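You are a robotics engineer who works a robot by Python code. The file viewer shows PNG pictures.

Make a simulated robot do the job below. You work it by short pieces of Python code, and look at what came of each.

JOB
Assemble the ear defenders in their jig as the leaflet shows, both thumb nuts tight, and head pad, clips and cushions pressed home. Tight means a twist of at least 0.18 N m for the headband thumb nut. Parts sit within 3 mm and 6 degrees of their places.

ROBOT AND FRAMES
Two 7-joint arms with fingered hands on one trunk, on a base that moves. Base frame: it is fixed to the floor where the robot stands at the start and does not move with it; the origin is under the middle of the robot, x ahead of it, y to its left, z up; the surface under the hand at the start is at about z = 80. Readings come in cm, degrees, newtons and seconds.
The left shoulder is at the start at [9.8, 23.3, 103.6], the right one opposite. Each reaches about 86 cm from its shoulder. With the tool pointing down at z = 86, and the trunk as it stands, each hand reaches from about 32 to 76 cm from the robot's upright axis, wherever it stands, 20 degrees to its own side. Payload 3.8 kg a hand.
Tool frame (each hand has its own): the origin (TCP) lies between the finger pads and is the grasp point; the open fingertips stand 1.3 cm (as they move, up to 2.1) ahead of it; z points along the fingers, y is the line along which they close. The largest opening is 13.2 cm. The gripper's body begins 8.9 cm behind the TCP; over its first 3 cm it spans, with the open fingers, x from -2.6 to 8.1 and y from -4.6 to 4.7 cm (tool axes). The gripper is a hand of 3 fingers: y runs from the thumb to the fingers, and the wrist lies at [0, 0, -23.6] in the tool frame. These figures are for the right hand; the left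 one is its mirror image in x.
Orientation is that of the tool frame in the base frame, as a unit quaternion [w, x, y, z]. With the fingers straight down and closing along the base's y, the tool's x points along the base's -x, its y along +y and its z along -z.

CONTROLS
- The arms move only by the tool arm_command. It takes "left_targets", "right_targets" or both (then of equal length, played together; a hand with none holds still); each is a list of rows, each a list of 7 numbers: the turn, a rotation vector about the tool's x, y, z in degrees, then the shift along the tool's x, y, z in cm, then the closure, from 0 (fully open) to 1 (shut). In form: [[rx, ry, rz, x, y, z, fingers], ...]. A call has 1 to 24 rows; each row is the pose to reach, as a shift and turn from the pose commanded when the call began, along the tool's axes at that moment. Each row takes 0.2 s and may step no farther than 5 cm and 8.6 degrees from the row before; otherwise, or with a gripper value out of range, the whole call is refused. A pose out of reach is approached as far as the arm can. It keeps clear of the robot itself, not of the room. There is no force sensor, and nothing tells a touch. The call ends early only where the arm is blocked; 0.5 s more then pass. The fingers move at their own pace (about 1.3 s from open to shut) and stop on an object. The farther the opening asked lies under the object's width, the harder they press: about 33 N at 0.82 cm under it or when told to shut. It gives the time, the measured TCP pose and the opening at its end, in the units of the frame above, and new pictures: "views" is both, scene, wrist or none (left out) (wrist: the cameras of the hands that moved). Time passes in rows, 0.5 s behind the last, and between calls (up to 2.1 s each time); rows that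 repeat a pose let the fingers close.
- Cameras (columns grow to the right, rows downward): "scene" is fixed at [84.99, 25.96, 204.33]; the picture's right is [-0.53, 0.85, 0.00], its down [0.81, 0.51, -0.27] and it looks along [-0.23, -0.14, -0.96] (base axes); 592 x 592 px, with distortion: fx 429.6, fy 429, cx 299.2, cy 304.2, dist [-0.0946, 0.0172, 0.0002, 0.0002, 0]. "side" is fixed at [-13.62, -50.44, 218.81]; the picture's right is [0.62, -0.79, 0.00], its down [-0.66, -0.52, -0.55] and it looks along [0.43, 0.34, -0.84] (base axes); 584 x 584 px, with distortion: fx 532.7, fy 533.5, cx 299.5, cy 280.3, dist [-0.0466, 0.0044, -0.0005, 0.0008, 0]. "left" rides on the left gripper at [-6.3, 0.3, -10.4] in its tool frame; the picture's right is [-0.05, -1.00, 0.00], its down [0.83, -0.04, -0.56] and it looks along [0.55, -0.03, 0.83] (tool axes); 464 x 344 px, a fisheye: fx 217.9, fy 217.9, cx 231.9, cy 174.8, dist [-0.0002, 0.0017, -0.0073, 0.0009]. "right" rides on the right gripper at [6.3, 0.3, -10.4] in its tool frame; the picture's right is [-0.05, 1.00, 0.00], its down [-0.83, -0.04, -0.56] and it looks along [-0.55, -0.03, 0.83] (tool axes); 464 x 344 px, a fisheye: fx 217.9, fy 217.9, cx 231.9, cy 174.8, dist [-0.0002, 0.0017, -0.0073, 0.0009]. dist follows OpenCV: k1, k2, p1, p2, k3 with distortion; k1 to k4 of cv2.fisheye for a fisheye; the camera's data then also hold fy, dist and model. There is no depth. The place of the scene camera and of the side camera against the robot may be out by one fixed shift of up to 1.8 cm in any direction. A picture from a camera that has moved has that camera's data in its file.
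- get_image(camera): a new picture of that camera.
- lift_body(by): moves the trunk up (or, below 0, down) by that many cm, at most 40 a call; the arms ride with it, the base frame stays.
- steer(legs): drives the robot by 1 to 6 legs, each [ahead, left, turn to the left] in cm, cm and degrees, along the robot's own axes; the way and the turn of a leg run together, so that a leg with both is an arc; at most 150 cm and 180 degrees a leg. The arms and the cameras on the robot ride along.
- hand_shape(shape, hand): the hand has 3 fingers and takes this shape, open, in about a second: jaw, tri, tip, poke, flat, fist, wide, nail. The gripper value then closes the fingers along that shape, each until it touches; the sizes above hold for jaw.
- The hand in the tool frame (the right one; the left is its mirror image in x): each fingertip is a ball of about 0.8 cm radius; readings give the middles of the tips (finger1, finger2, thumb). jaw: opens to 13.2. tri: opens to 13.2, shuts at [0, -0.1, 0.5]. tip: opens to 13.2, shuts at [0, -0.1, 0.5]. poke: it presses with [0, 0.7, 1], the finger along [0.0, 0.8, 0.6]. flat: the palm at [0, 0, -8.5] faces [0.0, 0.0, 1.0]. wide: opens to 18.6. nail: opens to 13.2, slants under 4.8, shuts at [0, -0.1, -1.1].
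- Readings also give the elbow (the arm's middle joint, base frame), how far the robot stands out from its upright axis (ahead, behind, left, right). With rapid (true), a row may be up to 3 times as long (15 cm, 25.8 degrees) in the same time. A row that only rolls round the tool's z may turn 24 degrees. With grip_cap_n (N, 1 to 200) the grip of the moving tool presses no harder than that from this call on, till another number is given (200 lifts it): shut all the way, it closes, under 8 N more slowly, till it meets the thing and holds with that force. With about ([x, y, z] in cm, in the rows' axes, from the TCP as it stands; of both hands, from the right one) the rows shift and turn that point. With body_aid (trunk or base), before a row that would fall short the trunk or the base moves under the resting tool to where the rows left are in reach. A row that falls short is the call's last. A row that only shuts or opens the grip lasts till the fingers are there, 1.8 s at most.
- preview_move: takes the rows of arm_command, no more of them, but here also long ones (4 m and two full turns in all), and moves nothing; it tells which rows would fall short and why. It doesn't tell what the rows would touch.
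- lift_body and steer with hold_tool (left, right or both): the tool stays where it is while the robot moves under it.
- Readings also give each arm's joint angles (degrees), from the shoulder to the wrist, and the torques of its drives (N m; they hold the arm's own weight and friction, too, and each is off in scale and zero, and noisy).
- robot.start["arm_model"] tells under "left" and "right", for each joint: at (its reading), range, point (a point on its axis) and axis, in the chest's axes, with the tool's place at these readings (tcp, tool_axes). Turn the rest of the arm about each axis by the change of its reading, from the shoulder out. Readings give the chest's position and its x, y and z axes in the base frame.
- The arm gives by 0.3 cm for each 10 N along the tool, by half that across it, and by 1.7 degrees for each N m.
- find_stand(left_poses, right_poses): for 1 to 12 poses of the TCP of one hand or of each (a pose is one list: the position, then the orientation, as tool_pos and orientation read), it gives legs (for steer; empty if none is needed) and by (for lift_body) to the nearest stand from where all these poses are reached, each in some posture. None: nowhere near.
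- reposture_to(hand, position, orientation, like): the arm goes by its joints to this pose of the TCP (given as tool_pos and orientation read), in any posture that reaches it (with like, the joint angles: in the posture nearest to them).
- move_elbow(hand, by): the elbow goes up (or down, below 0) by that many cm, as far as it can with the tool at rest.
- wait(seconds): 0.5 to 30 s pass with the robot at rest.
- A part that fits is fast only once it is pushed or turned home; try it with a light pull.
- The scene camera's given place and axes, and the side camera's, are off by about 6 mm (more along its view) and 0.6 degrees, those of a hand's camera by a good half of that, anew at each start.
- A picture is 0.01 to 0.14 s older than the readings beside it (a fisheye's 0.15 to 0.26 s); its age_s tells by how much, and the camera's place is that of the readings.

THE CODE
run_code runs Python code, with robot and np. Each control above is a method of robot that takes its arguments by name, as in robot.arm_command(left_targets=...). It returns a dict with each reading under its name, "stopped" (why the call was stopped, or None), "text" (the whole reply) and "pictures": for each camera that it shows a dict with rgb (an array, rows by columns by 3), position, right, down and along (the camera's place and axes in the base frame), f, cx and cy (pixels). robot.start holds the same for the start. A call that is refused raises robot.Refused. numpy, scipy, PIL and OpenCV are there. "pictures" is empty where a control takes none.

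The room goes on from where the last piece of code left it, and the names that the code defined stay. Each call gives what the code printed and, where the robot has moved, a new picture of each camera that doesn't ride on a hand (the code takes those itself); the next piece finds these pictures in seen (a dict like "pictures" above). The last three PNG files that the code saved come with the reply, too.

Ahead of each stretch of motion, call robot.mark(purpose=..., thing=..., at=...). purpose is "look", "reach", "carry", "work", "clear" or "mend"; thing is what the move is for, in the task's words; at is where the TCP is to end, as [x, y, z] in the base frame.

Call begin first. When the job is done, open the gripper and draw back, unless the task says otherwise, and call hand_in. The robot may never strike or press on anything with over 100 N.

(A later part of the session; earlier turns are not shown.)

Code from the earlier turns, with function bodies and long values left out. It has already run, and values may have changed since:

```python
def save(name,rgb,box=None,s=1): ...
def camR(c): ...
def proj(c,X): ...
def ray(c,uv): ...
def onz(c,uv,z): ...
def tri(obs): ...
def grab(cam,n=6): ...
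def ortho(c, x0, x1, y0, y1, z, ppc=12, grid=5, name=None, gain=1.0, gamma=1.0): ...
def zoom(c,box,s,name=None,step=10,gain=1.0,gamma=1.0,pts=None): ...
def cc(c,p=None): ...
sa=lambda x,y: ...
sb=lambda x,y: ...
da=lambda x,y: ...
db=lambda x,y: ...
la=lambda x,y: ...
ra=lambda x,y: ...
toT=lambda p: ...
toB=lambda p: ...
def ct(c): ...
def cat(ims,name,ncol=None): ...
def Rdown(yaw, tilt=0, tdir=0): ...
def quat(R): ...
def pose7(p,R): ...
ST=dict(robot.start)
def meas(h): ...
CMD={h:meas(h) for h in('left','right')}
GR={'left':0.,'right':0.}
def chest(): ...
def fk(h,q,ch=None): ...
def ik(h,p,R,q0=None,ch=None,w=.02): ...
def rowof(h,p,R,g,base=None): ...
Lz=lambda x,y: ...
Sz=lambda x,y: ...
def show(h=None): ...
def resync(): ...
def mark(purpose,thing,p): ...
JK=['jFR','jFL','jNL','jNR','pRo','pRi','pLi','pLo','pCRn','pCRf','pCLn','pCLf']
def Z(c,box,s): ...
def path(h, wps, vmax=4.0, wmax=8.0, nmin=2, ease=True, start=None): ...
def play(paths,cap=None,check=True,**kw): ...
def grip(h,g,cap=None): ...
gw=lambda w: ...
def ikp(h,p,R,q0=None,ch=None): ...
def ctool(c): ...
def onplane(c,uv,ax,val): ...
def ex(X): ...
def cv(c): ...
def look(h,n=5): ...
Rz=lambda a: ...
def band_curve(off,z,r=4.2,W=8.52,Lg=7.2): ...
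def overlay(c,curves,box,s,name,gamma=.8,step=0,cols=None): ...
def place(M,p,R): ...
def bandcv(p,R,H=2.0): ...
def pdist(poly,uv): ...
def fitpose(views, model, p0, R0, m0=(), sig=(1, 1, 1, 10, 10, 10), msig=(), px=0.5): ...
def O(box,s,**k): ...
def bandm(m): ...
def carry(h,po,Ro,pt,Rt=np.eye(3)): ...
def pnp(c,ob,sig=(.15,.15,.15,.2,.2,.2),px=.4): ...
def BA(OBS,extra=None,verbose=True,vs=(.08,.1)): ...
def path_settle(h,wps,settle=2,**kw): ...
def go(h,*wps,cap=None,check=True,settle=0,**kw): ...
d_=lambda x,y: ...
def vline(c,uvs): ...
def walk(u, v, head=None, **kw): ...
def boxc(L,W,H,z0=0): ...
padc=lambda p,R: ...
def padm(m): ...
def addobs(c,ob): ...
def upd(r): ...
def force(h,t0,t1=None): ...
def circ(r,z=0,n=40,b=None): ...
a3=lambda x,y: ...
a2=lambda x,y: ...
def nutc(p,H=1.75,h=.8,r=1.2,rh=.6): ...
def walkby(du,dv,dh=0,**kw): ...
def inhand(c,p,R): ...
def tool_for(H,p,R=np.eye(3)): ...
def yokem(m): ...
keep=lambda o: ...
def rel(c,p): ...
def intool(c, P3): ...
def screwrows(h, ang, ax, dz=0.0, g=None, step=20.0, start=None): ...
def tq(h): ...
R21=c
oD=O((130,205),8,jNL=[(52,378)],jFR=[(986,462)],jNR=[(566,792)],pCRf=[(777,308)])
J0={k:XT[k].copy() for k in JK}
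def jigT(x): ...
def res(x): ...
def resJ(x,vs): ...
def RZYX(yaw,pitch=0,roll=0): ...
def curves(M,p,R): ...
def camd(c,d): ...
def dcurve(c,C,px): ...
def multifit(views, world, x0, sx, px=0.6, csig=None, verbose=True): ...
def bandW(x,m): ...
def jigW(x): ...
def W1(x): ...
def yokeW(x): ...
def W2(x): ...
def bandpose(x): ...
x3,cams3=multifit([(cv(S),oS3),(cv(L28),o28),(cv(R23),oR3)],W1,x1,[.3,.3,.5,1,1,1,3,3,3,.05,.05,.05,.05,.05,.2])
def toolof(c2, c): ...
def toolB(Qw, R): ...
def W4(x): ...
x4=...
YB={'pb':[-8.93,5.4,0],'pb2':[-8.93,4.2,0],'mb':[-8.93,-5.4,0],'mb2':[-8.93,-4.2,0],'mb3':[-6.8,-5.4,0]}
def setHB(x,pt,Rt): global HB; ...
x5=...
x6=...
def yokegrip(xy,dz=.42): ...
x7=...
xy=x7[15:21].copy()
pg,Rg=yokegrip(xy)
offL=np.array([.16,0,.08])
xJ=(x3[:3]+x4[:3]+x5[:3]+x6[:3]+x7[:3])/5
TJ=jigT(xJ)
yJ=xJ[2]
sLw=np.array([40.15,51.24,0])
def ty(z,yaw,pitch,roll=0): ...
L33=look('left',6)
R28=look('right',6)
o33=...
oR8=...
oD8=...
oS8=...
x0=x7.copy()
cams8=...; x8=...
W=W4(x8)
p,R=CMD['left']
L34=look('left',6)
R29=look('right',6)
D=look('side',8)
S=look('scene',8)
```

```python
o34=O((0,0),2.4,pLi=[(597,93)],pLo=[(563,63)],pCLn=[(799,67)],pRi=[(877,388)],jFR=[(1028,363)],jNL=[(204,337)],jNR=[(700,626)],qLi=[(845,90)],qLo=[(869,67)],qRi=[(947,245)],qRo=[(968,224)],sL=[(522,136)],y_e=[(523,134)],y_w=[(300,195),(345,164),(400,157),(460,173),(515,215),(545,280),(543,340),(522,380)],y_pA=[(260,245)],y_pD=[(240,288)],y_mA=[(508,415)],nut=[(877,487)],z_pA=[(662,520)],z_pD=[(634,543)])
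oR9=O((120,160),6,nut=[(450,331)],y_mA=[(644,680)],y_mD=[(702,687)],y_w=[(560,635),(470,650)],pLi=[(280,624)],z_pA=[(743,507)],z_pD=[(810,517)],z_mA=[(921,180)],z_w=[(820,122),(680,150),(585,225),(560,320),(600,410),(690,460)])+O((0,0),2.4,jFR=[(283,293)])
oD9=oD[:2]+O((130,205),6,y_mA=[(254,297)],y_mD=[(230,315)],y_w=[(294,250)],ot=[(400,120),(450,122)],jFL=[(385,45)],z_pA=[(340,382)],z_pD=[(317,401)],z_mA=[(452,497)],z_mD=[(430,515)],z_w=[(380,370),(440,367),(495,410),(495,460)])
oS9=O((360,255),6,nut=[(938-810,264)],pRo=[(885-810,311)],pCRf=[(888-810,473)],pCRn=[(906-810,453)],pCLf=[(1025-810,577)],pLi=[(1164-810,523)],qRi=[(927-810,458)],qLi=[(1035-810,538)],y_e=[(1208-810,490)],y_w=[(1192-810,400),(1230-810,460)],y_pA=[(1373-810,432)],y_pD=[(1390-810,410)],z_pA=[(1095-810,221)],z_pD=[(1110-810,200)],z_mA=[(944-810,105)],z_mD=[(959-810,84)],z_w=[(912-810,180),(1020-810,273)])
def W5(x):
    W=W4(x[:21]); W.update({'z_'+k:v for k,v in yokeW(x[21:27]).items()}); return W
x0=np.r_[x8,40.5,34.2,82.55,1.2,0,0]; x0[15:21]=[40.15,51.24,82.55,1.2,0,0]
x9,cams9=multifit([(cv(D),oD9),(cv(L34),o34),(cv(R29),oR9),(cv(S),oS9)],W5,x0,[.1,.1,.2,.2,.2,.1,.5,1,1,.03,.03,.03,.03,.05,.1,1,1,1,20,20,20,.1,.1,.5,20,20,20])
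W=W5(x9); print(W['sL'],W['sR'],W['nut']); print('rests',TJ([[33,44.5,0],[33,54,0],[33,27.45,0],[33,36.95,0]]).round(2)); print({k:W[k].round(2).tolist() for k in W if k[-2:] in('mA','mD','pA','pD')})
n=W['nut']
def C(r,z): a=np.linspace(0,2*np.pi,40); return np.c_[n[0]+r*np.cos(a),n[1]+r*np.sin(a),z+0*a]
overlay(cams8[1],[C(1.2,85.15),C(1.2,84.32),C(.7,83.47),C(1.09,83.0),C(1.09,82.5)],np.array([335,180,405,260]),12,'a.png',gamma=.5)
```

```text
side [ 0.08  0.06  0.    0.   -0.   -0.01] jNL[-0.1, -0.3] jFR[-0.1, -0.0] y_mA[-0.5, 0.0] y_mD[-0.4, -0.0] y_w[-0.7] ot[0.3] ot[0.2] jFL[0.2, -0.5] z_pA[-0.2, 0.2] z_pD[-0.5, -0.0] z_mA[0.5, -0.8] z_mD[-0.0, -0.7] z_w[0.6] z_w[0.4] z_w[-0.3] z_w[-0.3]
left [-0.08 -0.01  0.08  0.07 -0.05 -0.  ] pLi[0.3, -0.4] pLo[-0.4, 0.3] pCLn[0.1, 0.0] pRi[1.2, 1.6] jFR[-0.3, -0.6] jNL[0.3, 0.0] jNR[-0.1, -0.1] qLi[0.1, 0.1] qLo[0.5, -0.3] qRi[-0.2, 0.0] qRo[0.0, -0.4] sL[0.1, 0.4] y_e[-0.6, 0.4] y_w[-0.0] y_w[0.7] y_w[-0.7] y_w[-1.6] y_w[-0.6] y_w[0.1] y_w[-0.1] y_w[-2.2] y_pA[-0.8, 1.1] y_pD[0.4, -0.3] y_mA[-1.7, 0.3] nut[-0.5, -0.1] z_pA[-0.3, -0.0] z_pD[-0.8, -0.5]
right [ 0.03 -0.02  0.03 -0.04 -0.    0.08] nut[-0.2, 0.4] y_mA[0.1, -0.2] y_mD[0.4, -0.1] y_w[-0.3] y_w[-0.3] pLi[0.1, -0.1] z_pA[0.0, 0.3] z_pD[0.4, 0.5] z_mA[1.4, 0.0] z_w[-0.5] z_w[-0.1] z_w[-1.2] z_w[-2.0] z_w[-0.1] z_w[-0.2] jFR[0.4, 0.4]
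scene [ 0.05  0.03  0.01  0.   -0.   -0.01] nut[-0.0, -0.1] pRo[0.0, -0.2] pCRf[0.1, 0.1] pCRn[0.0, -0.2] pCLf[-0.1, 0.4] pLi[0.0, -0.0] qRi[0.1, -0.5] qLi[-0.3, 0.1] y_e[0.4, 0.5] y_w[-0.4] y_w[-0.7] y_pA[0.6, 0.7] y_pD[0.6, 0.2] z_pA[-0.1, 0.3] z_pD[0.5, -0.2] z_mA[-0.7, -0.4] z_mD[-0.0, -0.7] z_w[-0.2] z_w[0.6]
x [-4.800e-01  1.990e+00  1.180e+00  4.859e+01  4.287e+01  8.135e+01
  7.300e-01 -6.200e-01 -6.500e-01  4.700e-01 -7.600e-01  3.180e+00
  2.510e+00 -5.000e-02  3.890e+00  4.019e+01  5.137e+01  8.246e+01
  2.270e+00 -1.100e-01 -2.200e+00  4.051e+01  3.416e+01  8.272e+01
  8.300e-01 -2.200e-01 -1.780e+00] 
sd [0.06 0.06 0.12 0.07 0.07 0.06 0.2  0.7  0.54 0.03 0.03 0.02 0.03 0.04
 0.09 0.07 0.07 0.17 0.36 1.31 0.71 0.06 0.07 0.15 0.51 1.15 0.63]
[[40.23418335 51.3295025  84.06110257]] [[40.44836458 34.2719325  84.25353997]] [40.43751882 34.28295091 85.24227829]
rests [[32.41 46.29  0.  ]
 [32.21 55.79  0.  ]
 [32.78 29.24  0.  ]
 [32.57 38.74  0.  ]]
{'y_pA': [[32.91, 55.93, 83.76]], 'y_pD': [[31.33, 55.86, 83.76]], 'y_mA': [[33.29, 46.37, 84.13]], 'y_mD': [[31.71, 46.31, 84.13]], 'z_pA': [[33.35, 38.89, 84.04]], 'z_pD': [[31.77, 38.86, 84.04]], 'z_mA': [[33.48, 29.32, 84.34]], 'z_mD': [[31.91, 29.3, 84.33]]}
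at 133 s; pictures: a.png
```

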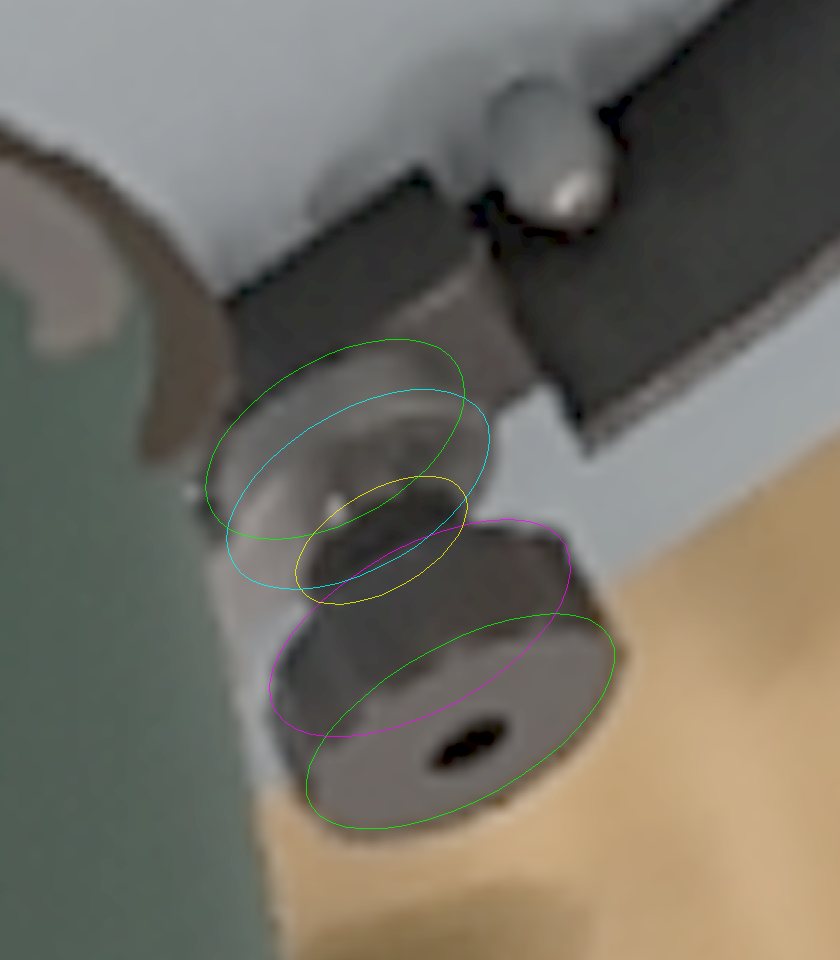

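```python
xJ=(x5[:3]+x6[:3]+x7[:3]+x8[:3]+x9[:3])/5; TJ=jigT(xJ); yJ=xJ[2]
NR=np.array([40.45,34.25]); NL=np.array([40.2,51.3])
def overnut(c,z,yaw,ax):
    R=Rdown(yaw); return np.r_[c,z]-R@np.array([ax[0],ax[1],0]),R
AXR=(0.04,0.15); cR=NR+[-.04,.08]
mark('reach','right thumb nut',np.r_[cR,85.6])
pl,Rl=CMD['left']
B=path('left',[(pl+[0,2,2.5],Rdown(50),gw(2.6)),([34,66,90],Rdown(135),gw(3.6)),([33.2,73.7,86.2],Rdown(170),gw(3.7))])
A=path('right',[([40.3,29.5,90.5],Rdown(140),None),(*overnut(cR,88.0,165,AXR),gw(3.1))],vmax=2.5,wmax=6)
A=[(CMD['right'][0],CMD['right'][1],GR['right'])]*3+A
print(len(A),len(B))
n=max(len(A),len(B))+2
r=play({'right':A+[A[-1]]*(n-len(A)),'left':B}); show()
L35=look('left',6); R30=look('right',8)
a=overlay(cv(L35),[np.array([33.04,73.44,81.76])+circ(1.2,0,30),[33.04,73.44,81.76]],np.array([170,80,290,200]),5,None)
b=overlay(cv(R30),[np.r_[NR,85.24]+circ(1.2,0,30),np.r_[NR,85.24],np.r_[NR,83.08]+circ(1.09,0,30)]+[TJ(J0[k]) for k in JK],np.array([170,70,290,190]),5,None,gamma=.6)
cat([a,b],'a.png',2)
```

```text
14 18
left p [33.06 73.71 85.92] dev [-0.14  0.01 -0.28] [-0.2  0.1  0. ] w 3.48 elb [  7.  70. 123.] q [101.8, 111.2, -108.3, 102.3, -77.0, 62.9, 78.7]
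right p [40.45 34.54 88.11] dev [0.04 0.05 0.11] [-0.  -0.2 -0.2] w 3.15 elb [ 44.   5. 113.] q [107.0, 12.9, -75.1, 84.7, 86.6, -88.5, -153.2]
base [ 4.4 14.6] 0.2 chest [  6.1  15.1 113.7] [0.9469, -0.0017, -0.3217] [-43.1, 5.0] t 137.3
at 137 s; pictures: scene, side, a.png
```

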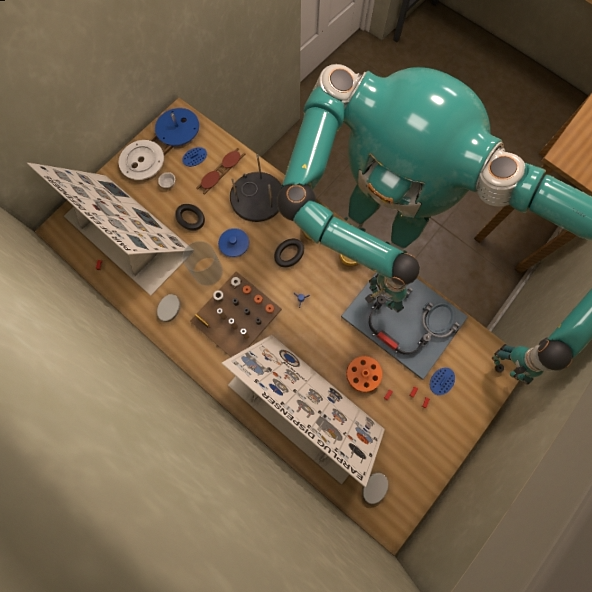

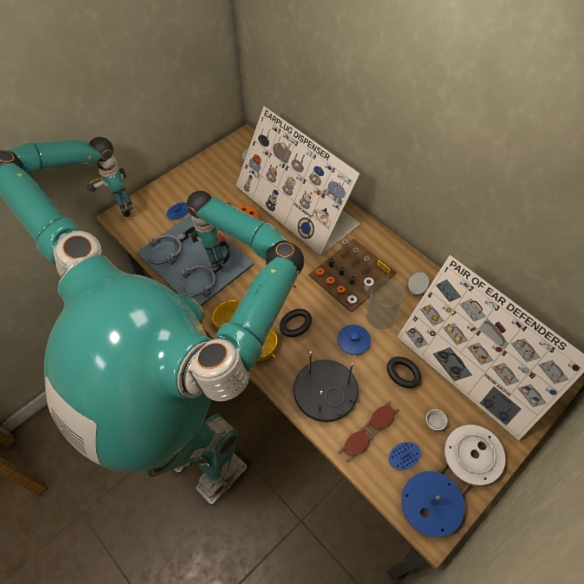

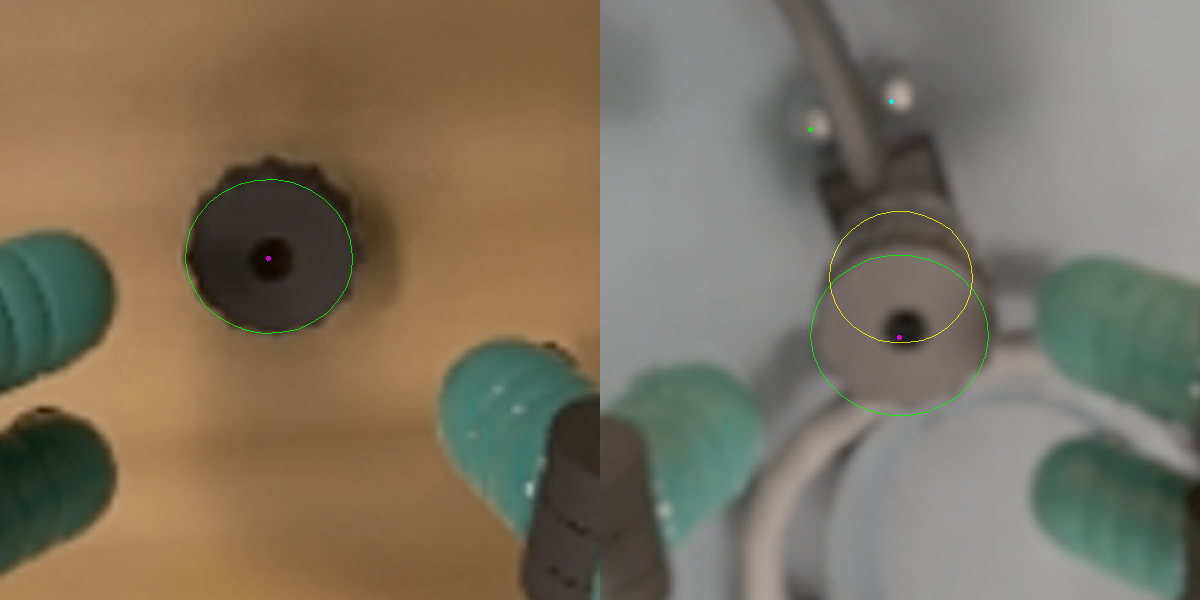

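```python
c=cv(R30); P=onz(c,(170+305/5,70+329/5),85.24); print(P)
p,R=R30['tool']; loc=R.T@(np.ravel(P)-p); print('nut in tool',loc)
pc,Rc=CMD['right']; cR=(pc+Rc@np.array([loc[0],loc[1],0]))[:2]; print(cR)
mark('reach','right thumb nut',np.r_[cR,85.6])
A=path('right',[(*overnut(cR,85.6,165,AXR),gw(3.1),1.3)])
B=path('left',[([33.22,73.72,82.15],Rdown(170),gw(3.5),1.6)])
play({'right':A,'left':B}); t0r=tq('right'); show()
play({'right':[(*CMD['right'],1)],'left':[(*CMD['left'],1)]},cap=9,check=False); show()
print(ST['right_fingertips'],ST['left_fingertips'],force('right',t0r).round(1),tq('right'))
L36=look('left',6); R31=look('right',8)
cat([zoom(L36,(170,100,290,220),5,None,gamma=.6),zoom(R31,(170,80,290,200),5,None,gamma=.6)],'a.png',2)
```

```text
[40.55457085 34.14157609 85.24      ]
nut in tool [0.13219956 0.06317929 2.77115199]
[40.52152879 34.38999936]
left p [33.25 73.64 81.94] dev [ 0.03 -0.08 -0.21] [-0.2  0.   0. ] w 3.45 elb [  8.  70. 122.] q [97.2, 107.5, -110.6, 100.7, -77.2, 55.6, 79.0]
right p [40.49 34.53 85.52] dev [-0.03 -0.01 -0.08] [-0.  -0.1 -0.2] w 3.15 elb [ 44.   5. 111.] q [104.9, 11.9, -76.8, 83.5, 84.5, -86.7, -153.9]
base [ 4.4 14.6] 0.2 chest [  6.1  15.1 113.7] [0.9468, -0.0017, -0.3217] [-43.2, 4.9] t 138.4
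left p [33.24 73.64 81.96] dev [ 0.02 -0.08 -0.19] [-0.2  0.1  0. ] w 1.65 elb [  8.  70. 122.] q [97.2, 107.6, -110.6, 100.8, -77.2, 55.6, 79.0]
right p [40.7  34.5  85.55] dev [ 0.17 -0.05 -0.05] [-0.2 -0.2 -0.2] w 1.83 elb [ 44.   5. 111.] q [104.9, 12.0, -76.8, 83.6, 84.6, -86.7, -153.8]
base [ 4.4 14.6] 0.2 chest [  6.1  15.1 113.7] [0.9469, -0.0016, -0.3216] [-43.2, 4.9] t 140.0
[[1.2, 1.64, 0.53], [-1.25, 1.69, 0.51], [0.02, -1.8, 0.29]] [[-1.27, 1.64, 0.64], [1.16, 1.65, 0.54], [0.04, -1.72, 0.44]] [ 0.3 -1.6  0.4] [20.14  0.56  8.84  0.58  0.03  0.24  0.12]
at 140 s; pictures: scene, side, a.png
```

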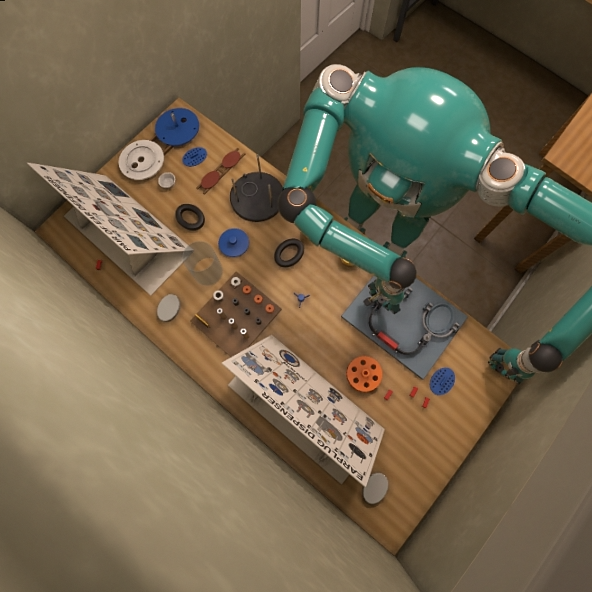

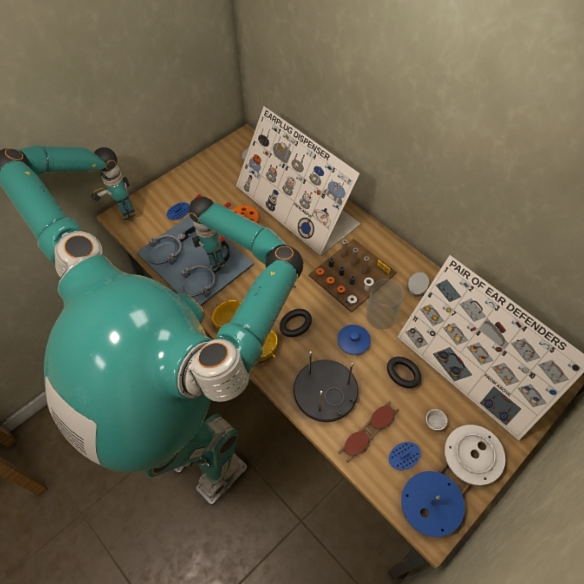

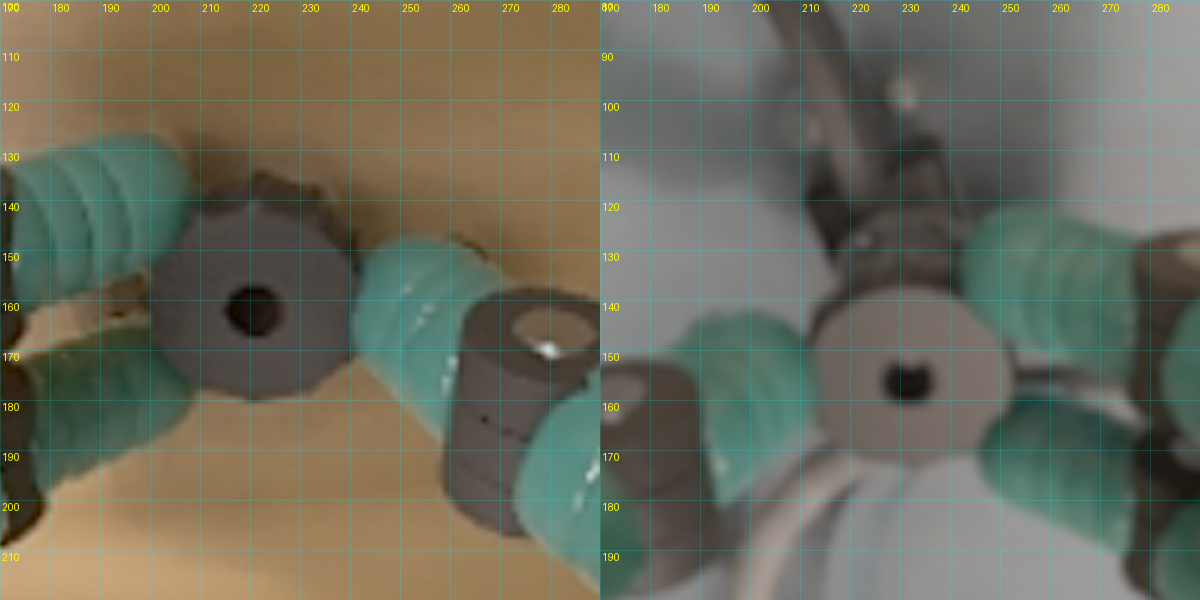

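```python
def stroke(h,ang,ax,dz,cap,step=22):
    r=play({h:screwrows(h,ang,ax,dz=dz,step=step)},cap=cap); show(h); print('   tq',tq(h),'tips',ST[h+'_fingertips']); return r
mark('work','screw down the right thumb nut',CMD['right'][0])
stroke('right',155,AXR,-.06,9)
if tq('right')[6]<.22:
    stroke('right',155,AXR,-.06,9)
R32=look('right',8)
cat([zoom(R21,(170,80,290,200),5,None,gamma=.6),zoom(R32,(170,80,290,200),5,None,gamma=.6)],'a.png',2)
```

```text
right p [40.55 34.17 85.47] dev [-0.04 -0.08 -0.07] [-0.   0.1  0. ] w 1.79 elb [ 43.   4. 108.] q [99.2, 10.8, -70.6, 84.1, 78.2, -92.9, 0.4]
   tq [19.85  1.71  8.22  1.84 -0.32  0.07  0.14] tips [[1.14, 1.45, 0.49], [-1.24, 1.62, 0.5], [0.08, -1.73, 0.41]]
right p [40.61 34.37 85.4 ] dev [ 0.21 -0.12 -0.08] [-0.2 -0.1 -0.2] w 1.78 elb [ 42.   5. 103.] q [90.6, 6.0, -59.9, 83.6, 66.5, -103.4, 152.2]
   tq [19.46 -0.97  7.45  2.76 -0.05  0.    0.18] tips [[1.14, 1.45, 0.49], [-1.24, 1.62, 0.5], [0.08, -1.73, 0.41]]
at 144 s; pictures: scene, side, a.png
```

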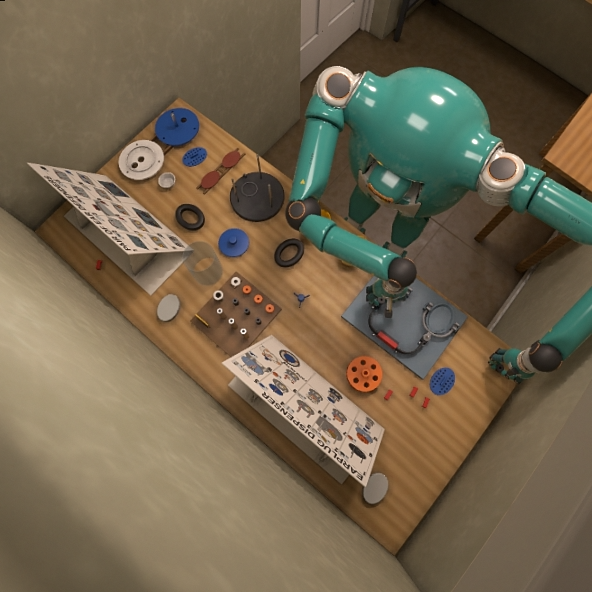

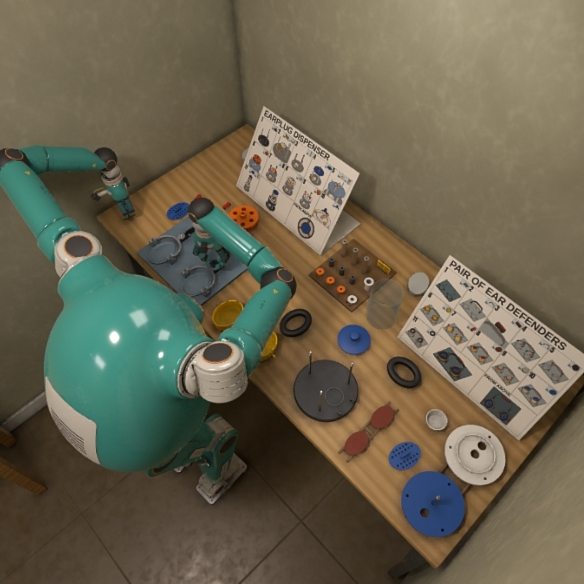

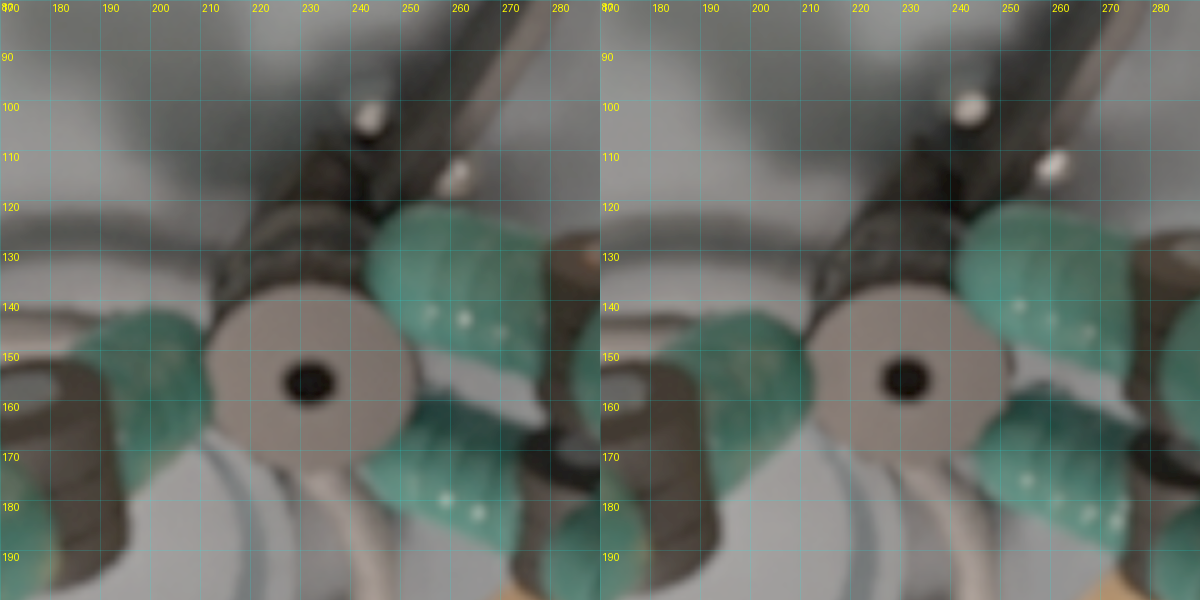

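```python
def back(h,ang,ax,c,z,cap,w=3.1,up=.9):
    p,R=CMD[h]; g=gw(w)
    rows=[(p,R,g),(p+[0,0,up],R,g)]
    rr=screwrows(h,-ang,ax,g=g,step=23.5,start=(p+[0,0,up],R)); Re=rr[-1][1]
    pe=np.r_[c,z]-Re@np.array([ax[0],ax[1],0])
    d=pe-rr[-1][0]; n=len(rr)
    rr=[(q+np.r_[d[:2]*(i+1)/n,0],Rq,g) for i,(q,Rq,_) in enumerate(rr)]
    rows+=rr+[(pe,Re,g)]
    play({h:rows},cap=cap); show(h); print('   tq',tq(h))
back('right',310,AXR,cR,85.42,9)
t0r=tq('right')
R33=look('right',10)
def nutz(c,px,xy): # height of the nut's top from its hole's pixel and the pins
    return px
cat([zoom(R31,(180,80,280,190),6,None,gamma=.55),zoom(R33,(180,80,280,190),6,None,gamma=.55)],'a.png',2)
```

```text
right p [40.5 34.5 85.3] dev [-0.02 -0.04 -0.12] [-0.3  0.1 -0.2] w 3.03 elb [ 44.   5. 111.] q [104.6, 11.7, -76.5, 83.6, 83.9, -87.4, -153.7]
   tq [19.    1.67  7.91  1.37 -0.03  0.11  0.17]
at 150 s; pictures: scene, side, a.png
```

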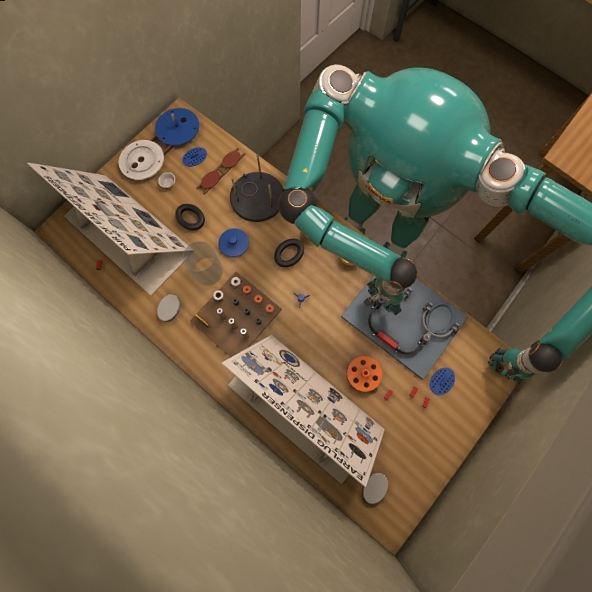

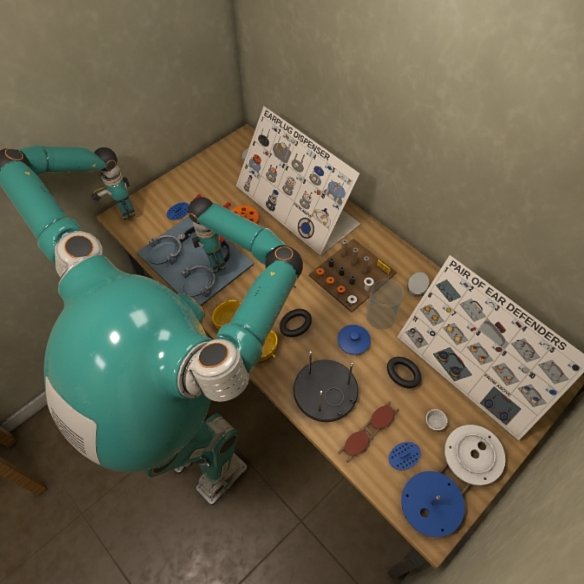

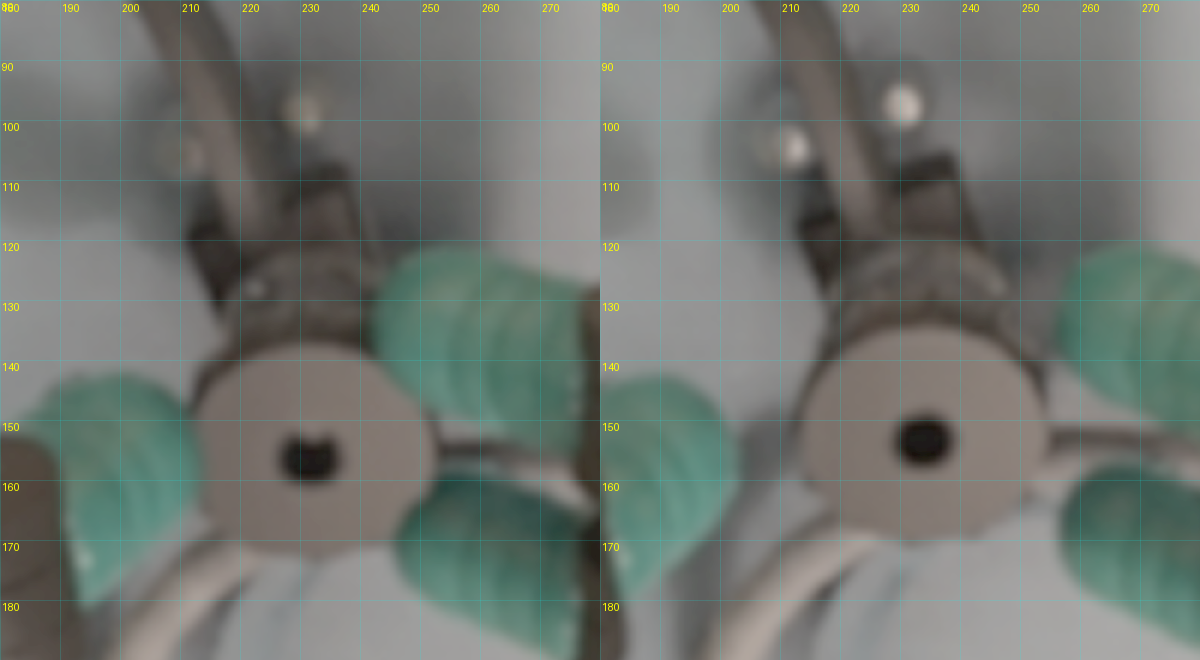

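```python
cR=cR+[-.08,-.06]
def regrip(h,c,z,ax,cap):
    R=CMD[h][1]; p=np.r_[c,z]-R@np.array([ax[0],ax[1],0])
    play({h:[(p,R,GR[h]),(p,R,1)]},cap=cap,check=False); show(h); print('   tq',tq(h),'tips',ST[h+'_fingertips'])
regrip('right',cR,85.5,AXR,9)
stroke('right',155,AXR,-.06,9)
if tq('right')[6]<.24:
    stroke('right',155,AXR,-.06,9)
R34=look('right',8)
cat([zoom(R32,(170,80,290,200),5,None,gamma=.6),zoom(R34,(170,80,290,200),5,None,gamma=.6)],'a.png',2)
```

```text
right p [40.35 34.5  85.47] dev [-0.09  0.02 -0.03] [-0.2  0.  -0.1] w 1.82 elb [ 43.   5. 111.] q [104.6, 11.9, -76.4, 84.0, 83.9, -87.4, -153.3]
   tq [19.66  0.85  8.37  1.16  0.1  -0.08  0.08] tips [[1.27, 1.71, 0.52], [-1.21, 1.6, 0.51], [0.02, -1.75, 0.47]]
right p [40.52 34.18 85.48] dev [ 0.01 -0.01  0.04] [ 0.1  0.1 -0.1] w 1.62 elb [ 43.   4. 108.] q [99.3, 11.0, -70.6, 84.5, 78.2, -92.9, 0.6]
   tq [20.68  0.71  8.64  1.97  0.04  0.    0.13] tips [[1.29, 1.65, 0.51], [-1.21, 1.6, 0.51], [0.02, -1.75, 0.47]]
right p [40.27 34.38 85.39] dev [-0.05 -0.05  0.01] [0. 0. 0.] w 1.62 elb [ 42.   5. 104.] q [91.9, 7.1, -61.6, 84.2, 68.5, -101.7, 153.3]
   tq [18.5  -0.22  7.95  3.04 -0.03 -0.22  0.17] tips [[1.29, 1.65, 0.51], [-1.21, 1.6, 0.51], [0.02, -1.75, 0.47]]
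at 156 s; pictures: scene, side, a.png
```

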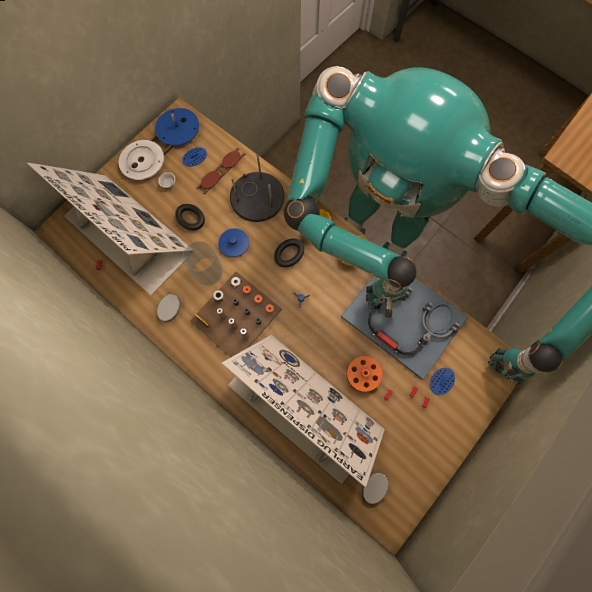

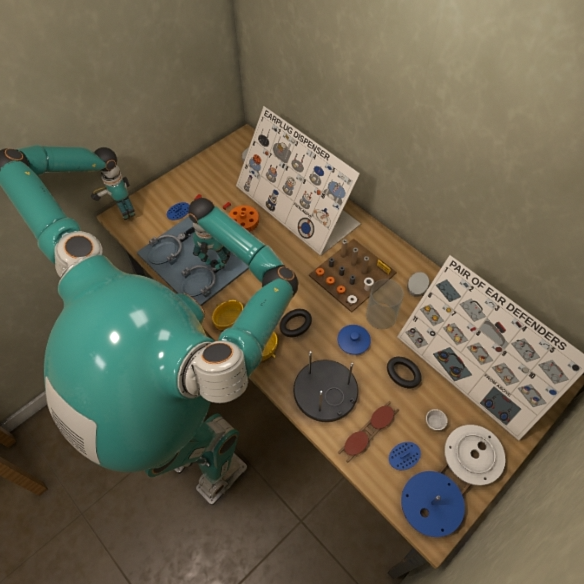

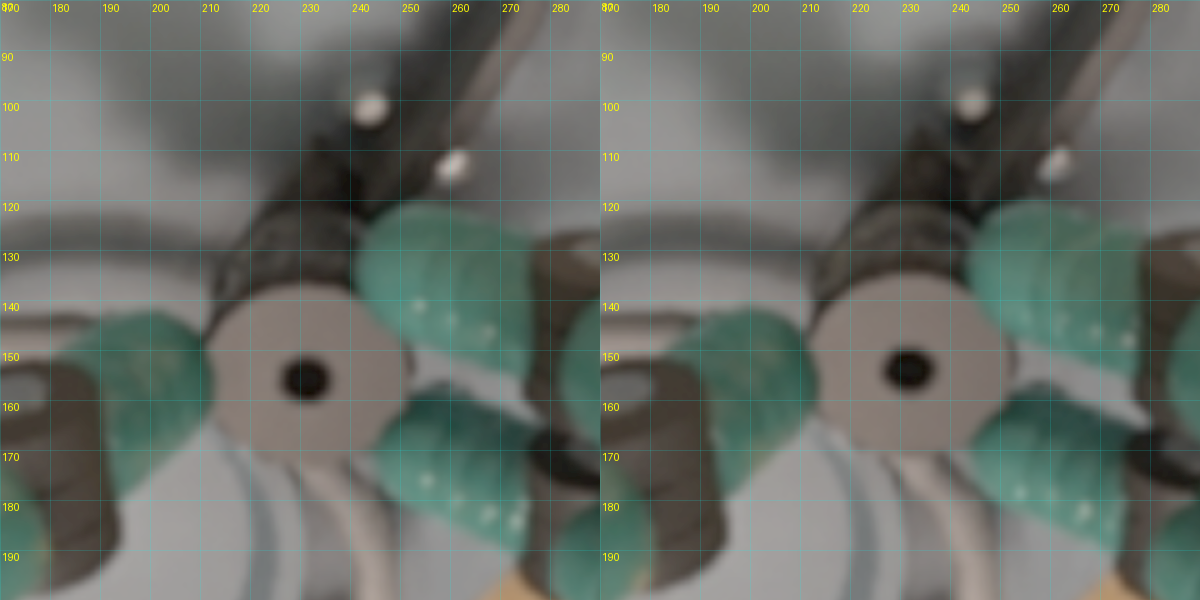

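```python
back('right',310,AXR,cR,85.38,9)
R35=look('right',8)
grip('right',1,cap=9); print(tq('right'))
for a in (155,80,75):
    stroke('right',a,AXR,-.12*a/310,9)
    if tq('right')[6]>.24: break
R36=look('right',8)
cat([zoom(R33,(180,80,280,190),5,None,gamma=.55),zoom(R35,(180,80,280,190),5,None,gamma=.55),zoom(R34,(180,80,280,190),5,None,gamma=.55),zoom(R36,(180,80,280,190),5,None,gamma=.55)],'a.png',2)
```

```text
right p [40.42 34.41 85.39] dev [-0.03 -0.08  0.01] [ 0.1  0.3 -0.2] w 3.03 elb [ 44.   5. 111.] q [104.9, 12.0, -77.1, 84.2, 84.1, -86.6, -153.1]
   tq [19.17  0.99  8.16  0.61 -0.07  0.08  0.09]
right p [40.44 34.4  85.36] dev [-0.01 -0.08 -0.02] [ 0.1  0.3 -0.1] w 1.79 elb [ 44.   5. 111.] q [104.9, 12.0, -77.1, 84.2, 84.1, -86.6, -153.0]
  tips [[1.21, 1.72, 0.55], [-1.19, 1.5, 0.51], [-0.03, -1.93, 0.4]]
[ 1.967e+01  9.800e-01  8.440e+00  7.400e-01  6.000e-02 -1.000e-02
  1.500e-01]
right p [40.53 34.17 85.22] dev [ 0.02 -0.02 -0.1 ] [0.1 0.1 0. ] w 1.67 elb [ 43.   4. 108.] q [99.5, 11.0, -71.4, 84.2, 78.6, -92.2, 0.7]
   tq [19.35  0.26  8.61  1.82  0.07 -0.05  0.12] tips [[1.27, 1.72, 0.57], [-1.18, 1.57, 0.5], [-0.03, -1.82, 0.4]]
right p [40.39 34.14 85.32] dev [ 0.08 -0.1   0.03] [ 0.3 -0.1 -0.2] w 1.85 elb [ 43.   5. 106.] q [95.6, 9.3, -66.2, 84.7, 73.5, -97.3, 79.9]
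   tq [19.01  0.81  7.81  2.94  0.27 -0.22  0.14] tips [[1.27, 1.72, 0.57], [-1.18, 1.57, 0.5], [-0.03, -1.82, 0.4]]
right p [40.37 34.38 85.28] dev [ 0.05 -0.05  0.02] [-0.2 -0.3 -0.2] w 1.83 elb [ 41.   5. 103.] q [90.8, 6.3, -60.4, 83.7, 67.0, -102.9, 152.4]
   tq [18.8  -1.02  7.86  2.89 -0.24  0.21  0.15] tips [[1.19, 1.74, 0.51], [-1.18, 1.57, 0.5], [-0.03, -1.82, 0.4]]
at 167 s; pictures: scene, side, a.png
```

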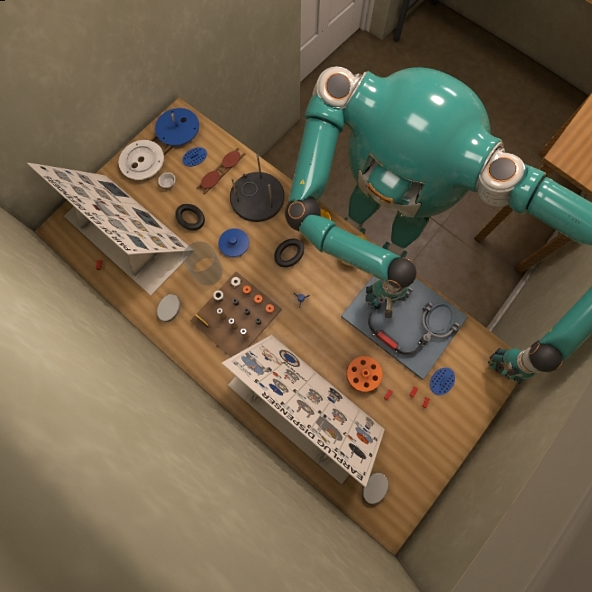

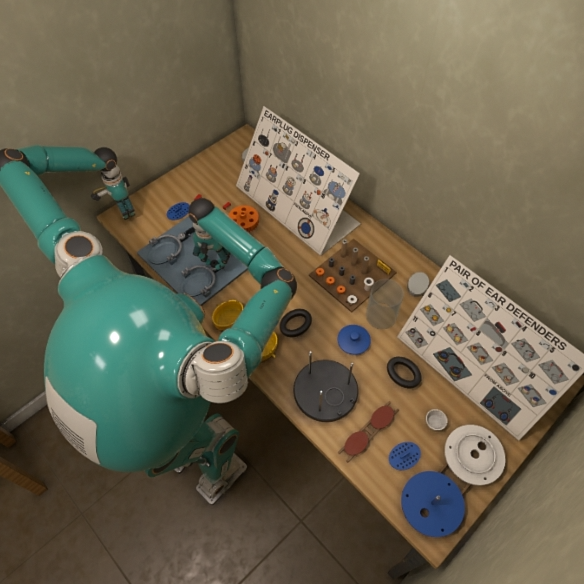

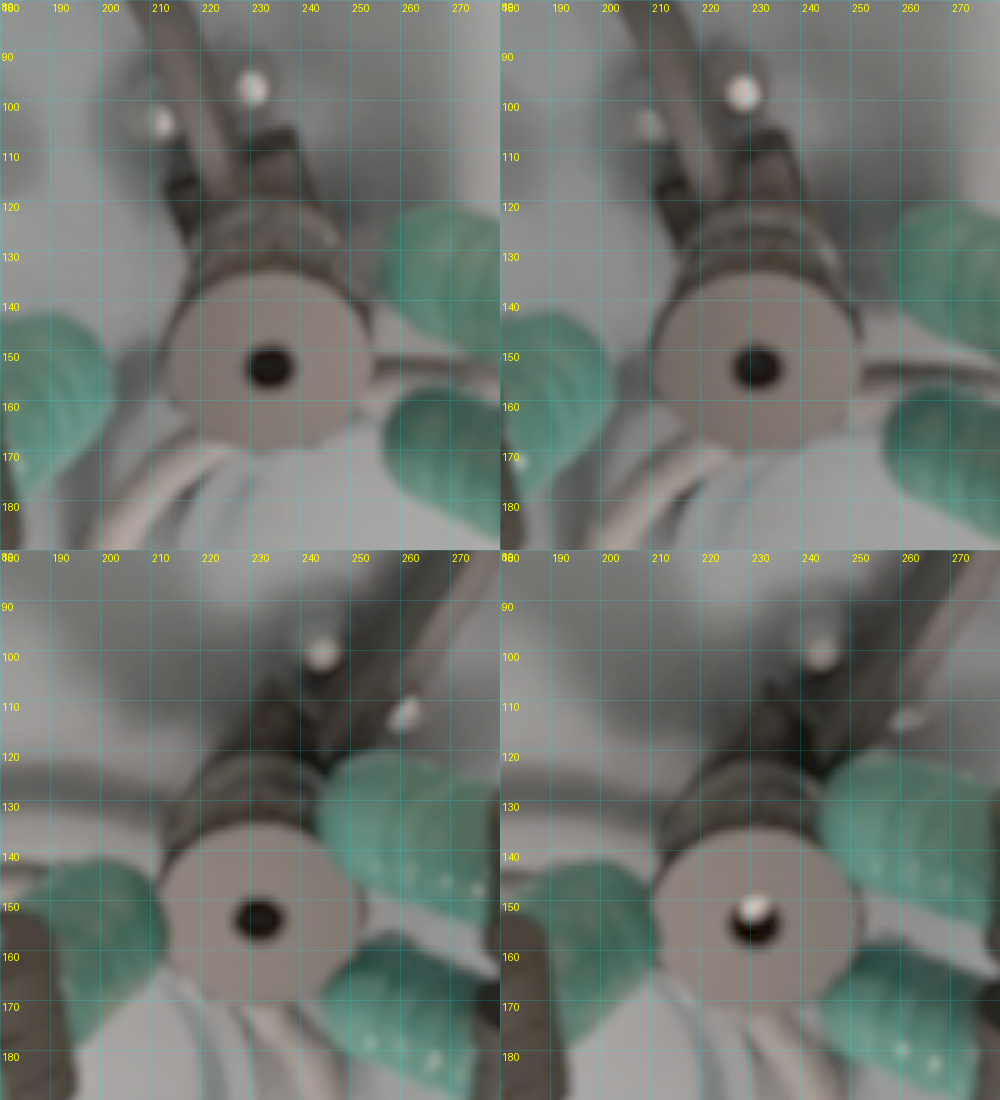

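```python
back('right',310,AXR,cR,85.3,9)
R37=look('right',8)
grip('right',1,cap=9); print(tq('right'))
for a in (80,80,75,75):
    stroke('right',a,AXR,-.08*a/310,9)
    if tq('right')[6]>.23: break
R38=look('right',8)
cat([zoom(R35,(180,80,280,190),5,None,gamma=.55),zoom(R37,(180,80,280,190),5,None,gamma=.55),zoom(R36,(180,80,280,190),5,None,gamma=.55),zoom(R38,(180,80,280,190),5,None,gamma=.55)],'a.png',2)
```

```text
right p [40.52 34.28 85.22] dev [ 0.08 -0.2  -0.08] [-0.1  0.1 -0.1] w 3.08 elb [ 43.   5. 111.] q [104.0, 11.9, -76.5, 84.0, 83.4, -87.2, -153.4]
   tq [19.67  1.07  8.29  1.21  0.07 -0.04  0.1 ]
right p [40.52 34.3  85.24] dev [ 0.08 -0.18 -0.06] [-0.1  0.1 -0.1] w 1.65 elb [ 43.   5. 111.] q [104.1, 11.9, -76.5, 84.0, 83.4, -87.2, -153.5]
  tips [[1.23, 1.62, 0.54], [-1.19, 1.78, 0.52], [-0.01, -1.8, 0.43]]
[19.47  0.52  8.03  0.61  0.07 -0.09  0.16]
right p [40.59 34.25 85.27] dev [-0.01 -0.1  -0.01] [0.  0.2 0.3] w 1.68 elb [ 43.   4. 110.] q [102.0, 11.5, -74.2, 84.0, 81.3, -89.4, -73.7]
   tq [19.49  0.38  8.51  1.4  -0.19  0.14  0.19] tips [[1.19, 1.6, 0.48], [-1.23, 1.53, 0.48], [-0.01, -1.8, 0.43]]
right p [40.57 34.03 85.26] dev [ 0.08 -0.16  0.  ] [ 0.   0.1 -0. ] w 1.67 elb [ 43.   4. 108.] q [98.7, 10.9, -70.0, 84.5, 77.5, -93.4, 5.4]
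   tq [19.24  0.36  8.7   1.55 -0.14  0.02  0.18] tips [[1.19, 1.6, 0.48], [-1.23, 1.53, 0.48], [-0.01, -1.8, 0.43]]
right p [40.33 34.38 85.19] dev [ 0.01  0.14 -0.05] [0.1 0.1 0. ] w 1.67 elb [ 42.   5. 105.] q [94.1, 8.6, -64.8, 84.3, 71.8, -98.5, 79.3]
   tq [18.27  0.33  7.55  3.25  0.3  -0.37  0.11] tips [[1.2, 1.63, 0.63], [-1.23, 1.7, 0.47], [-0.01, -1.8, 0.43]]
right p [40.53 34.4  85.06] dev [ 0.2  -0.03 -0.16] [0.2 0.1 0.1] w 1.69 elb [ 42.   5. 104.] q [91.4, 7.1, -61.6, 84.1, 68.1, -101.4, 153.1]
   tq [17.94 -0.92  7.36  3.43  0.5  -0.72  0.17] tips [[1.16, 1.49, 0.48], [-1.18, 1.66, 0.45], [-0.01, -1.8, 0.43]]
at 179 s; pictures: scene, side, a.png
```

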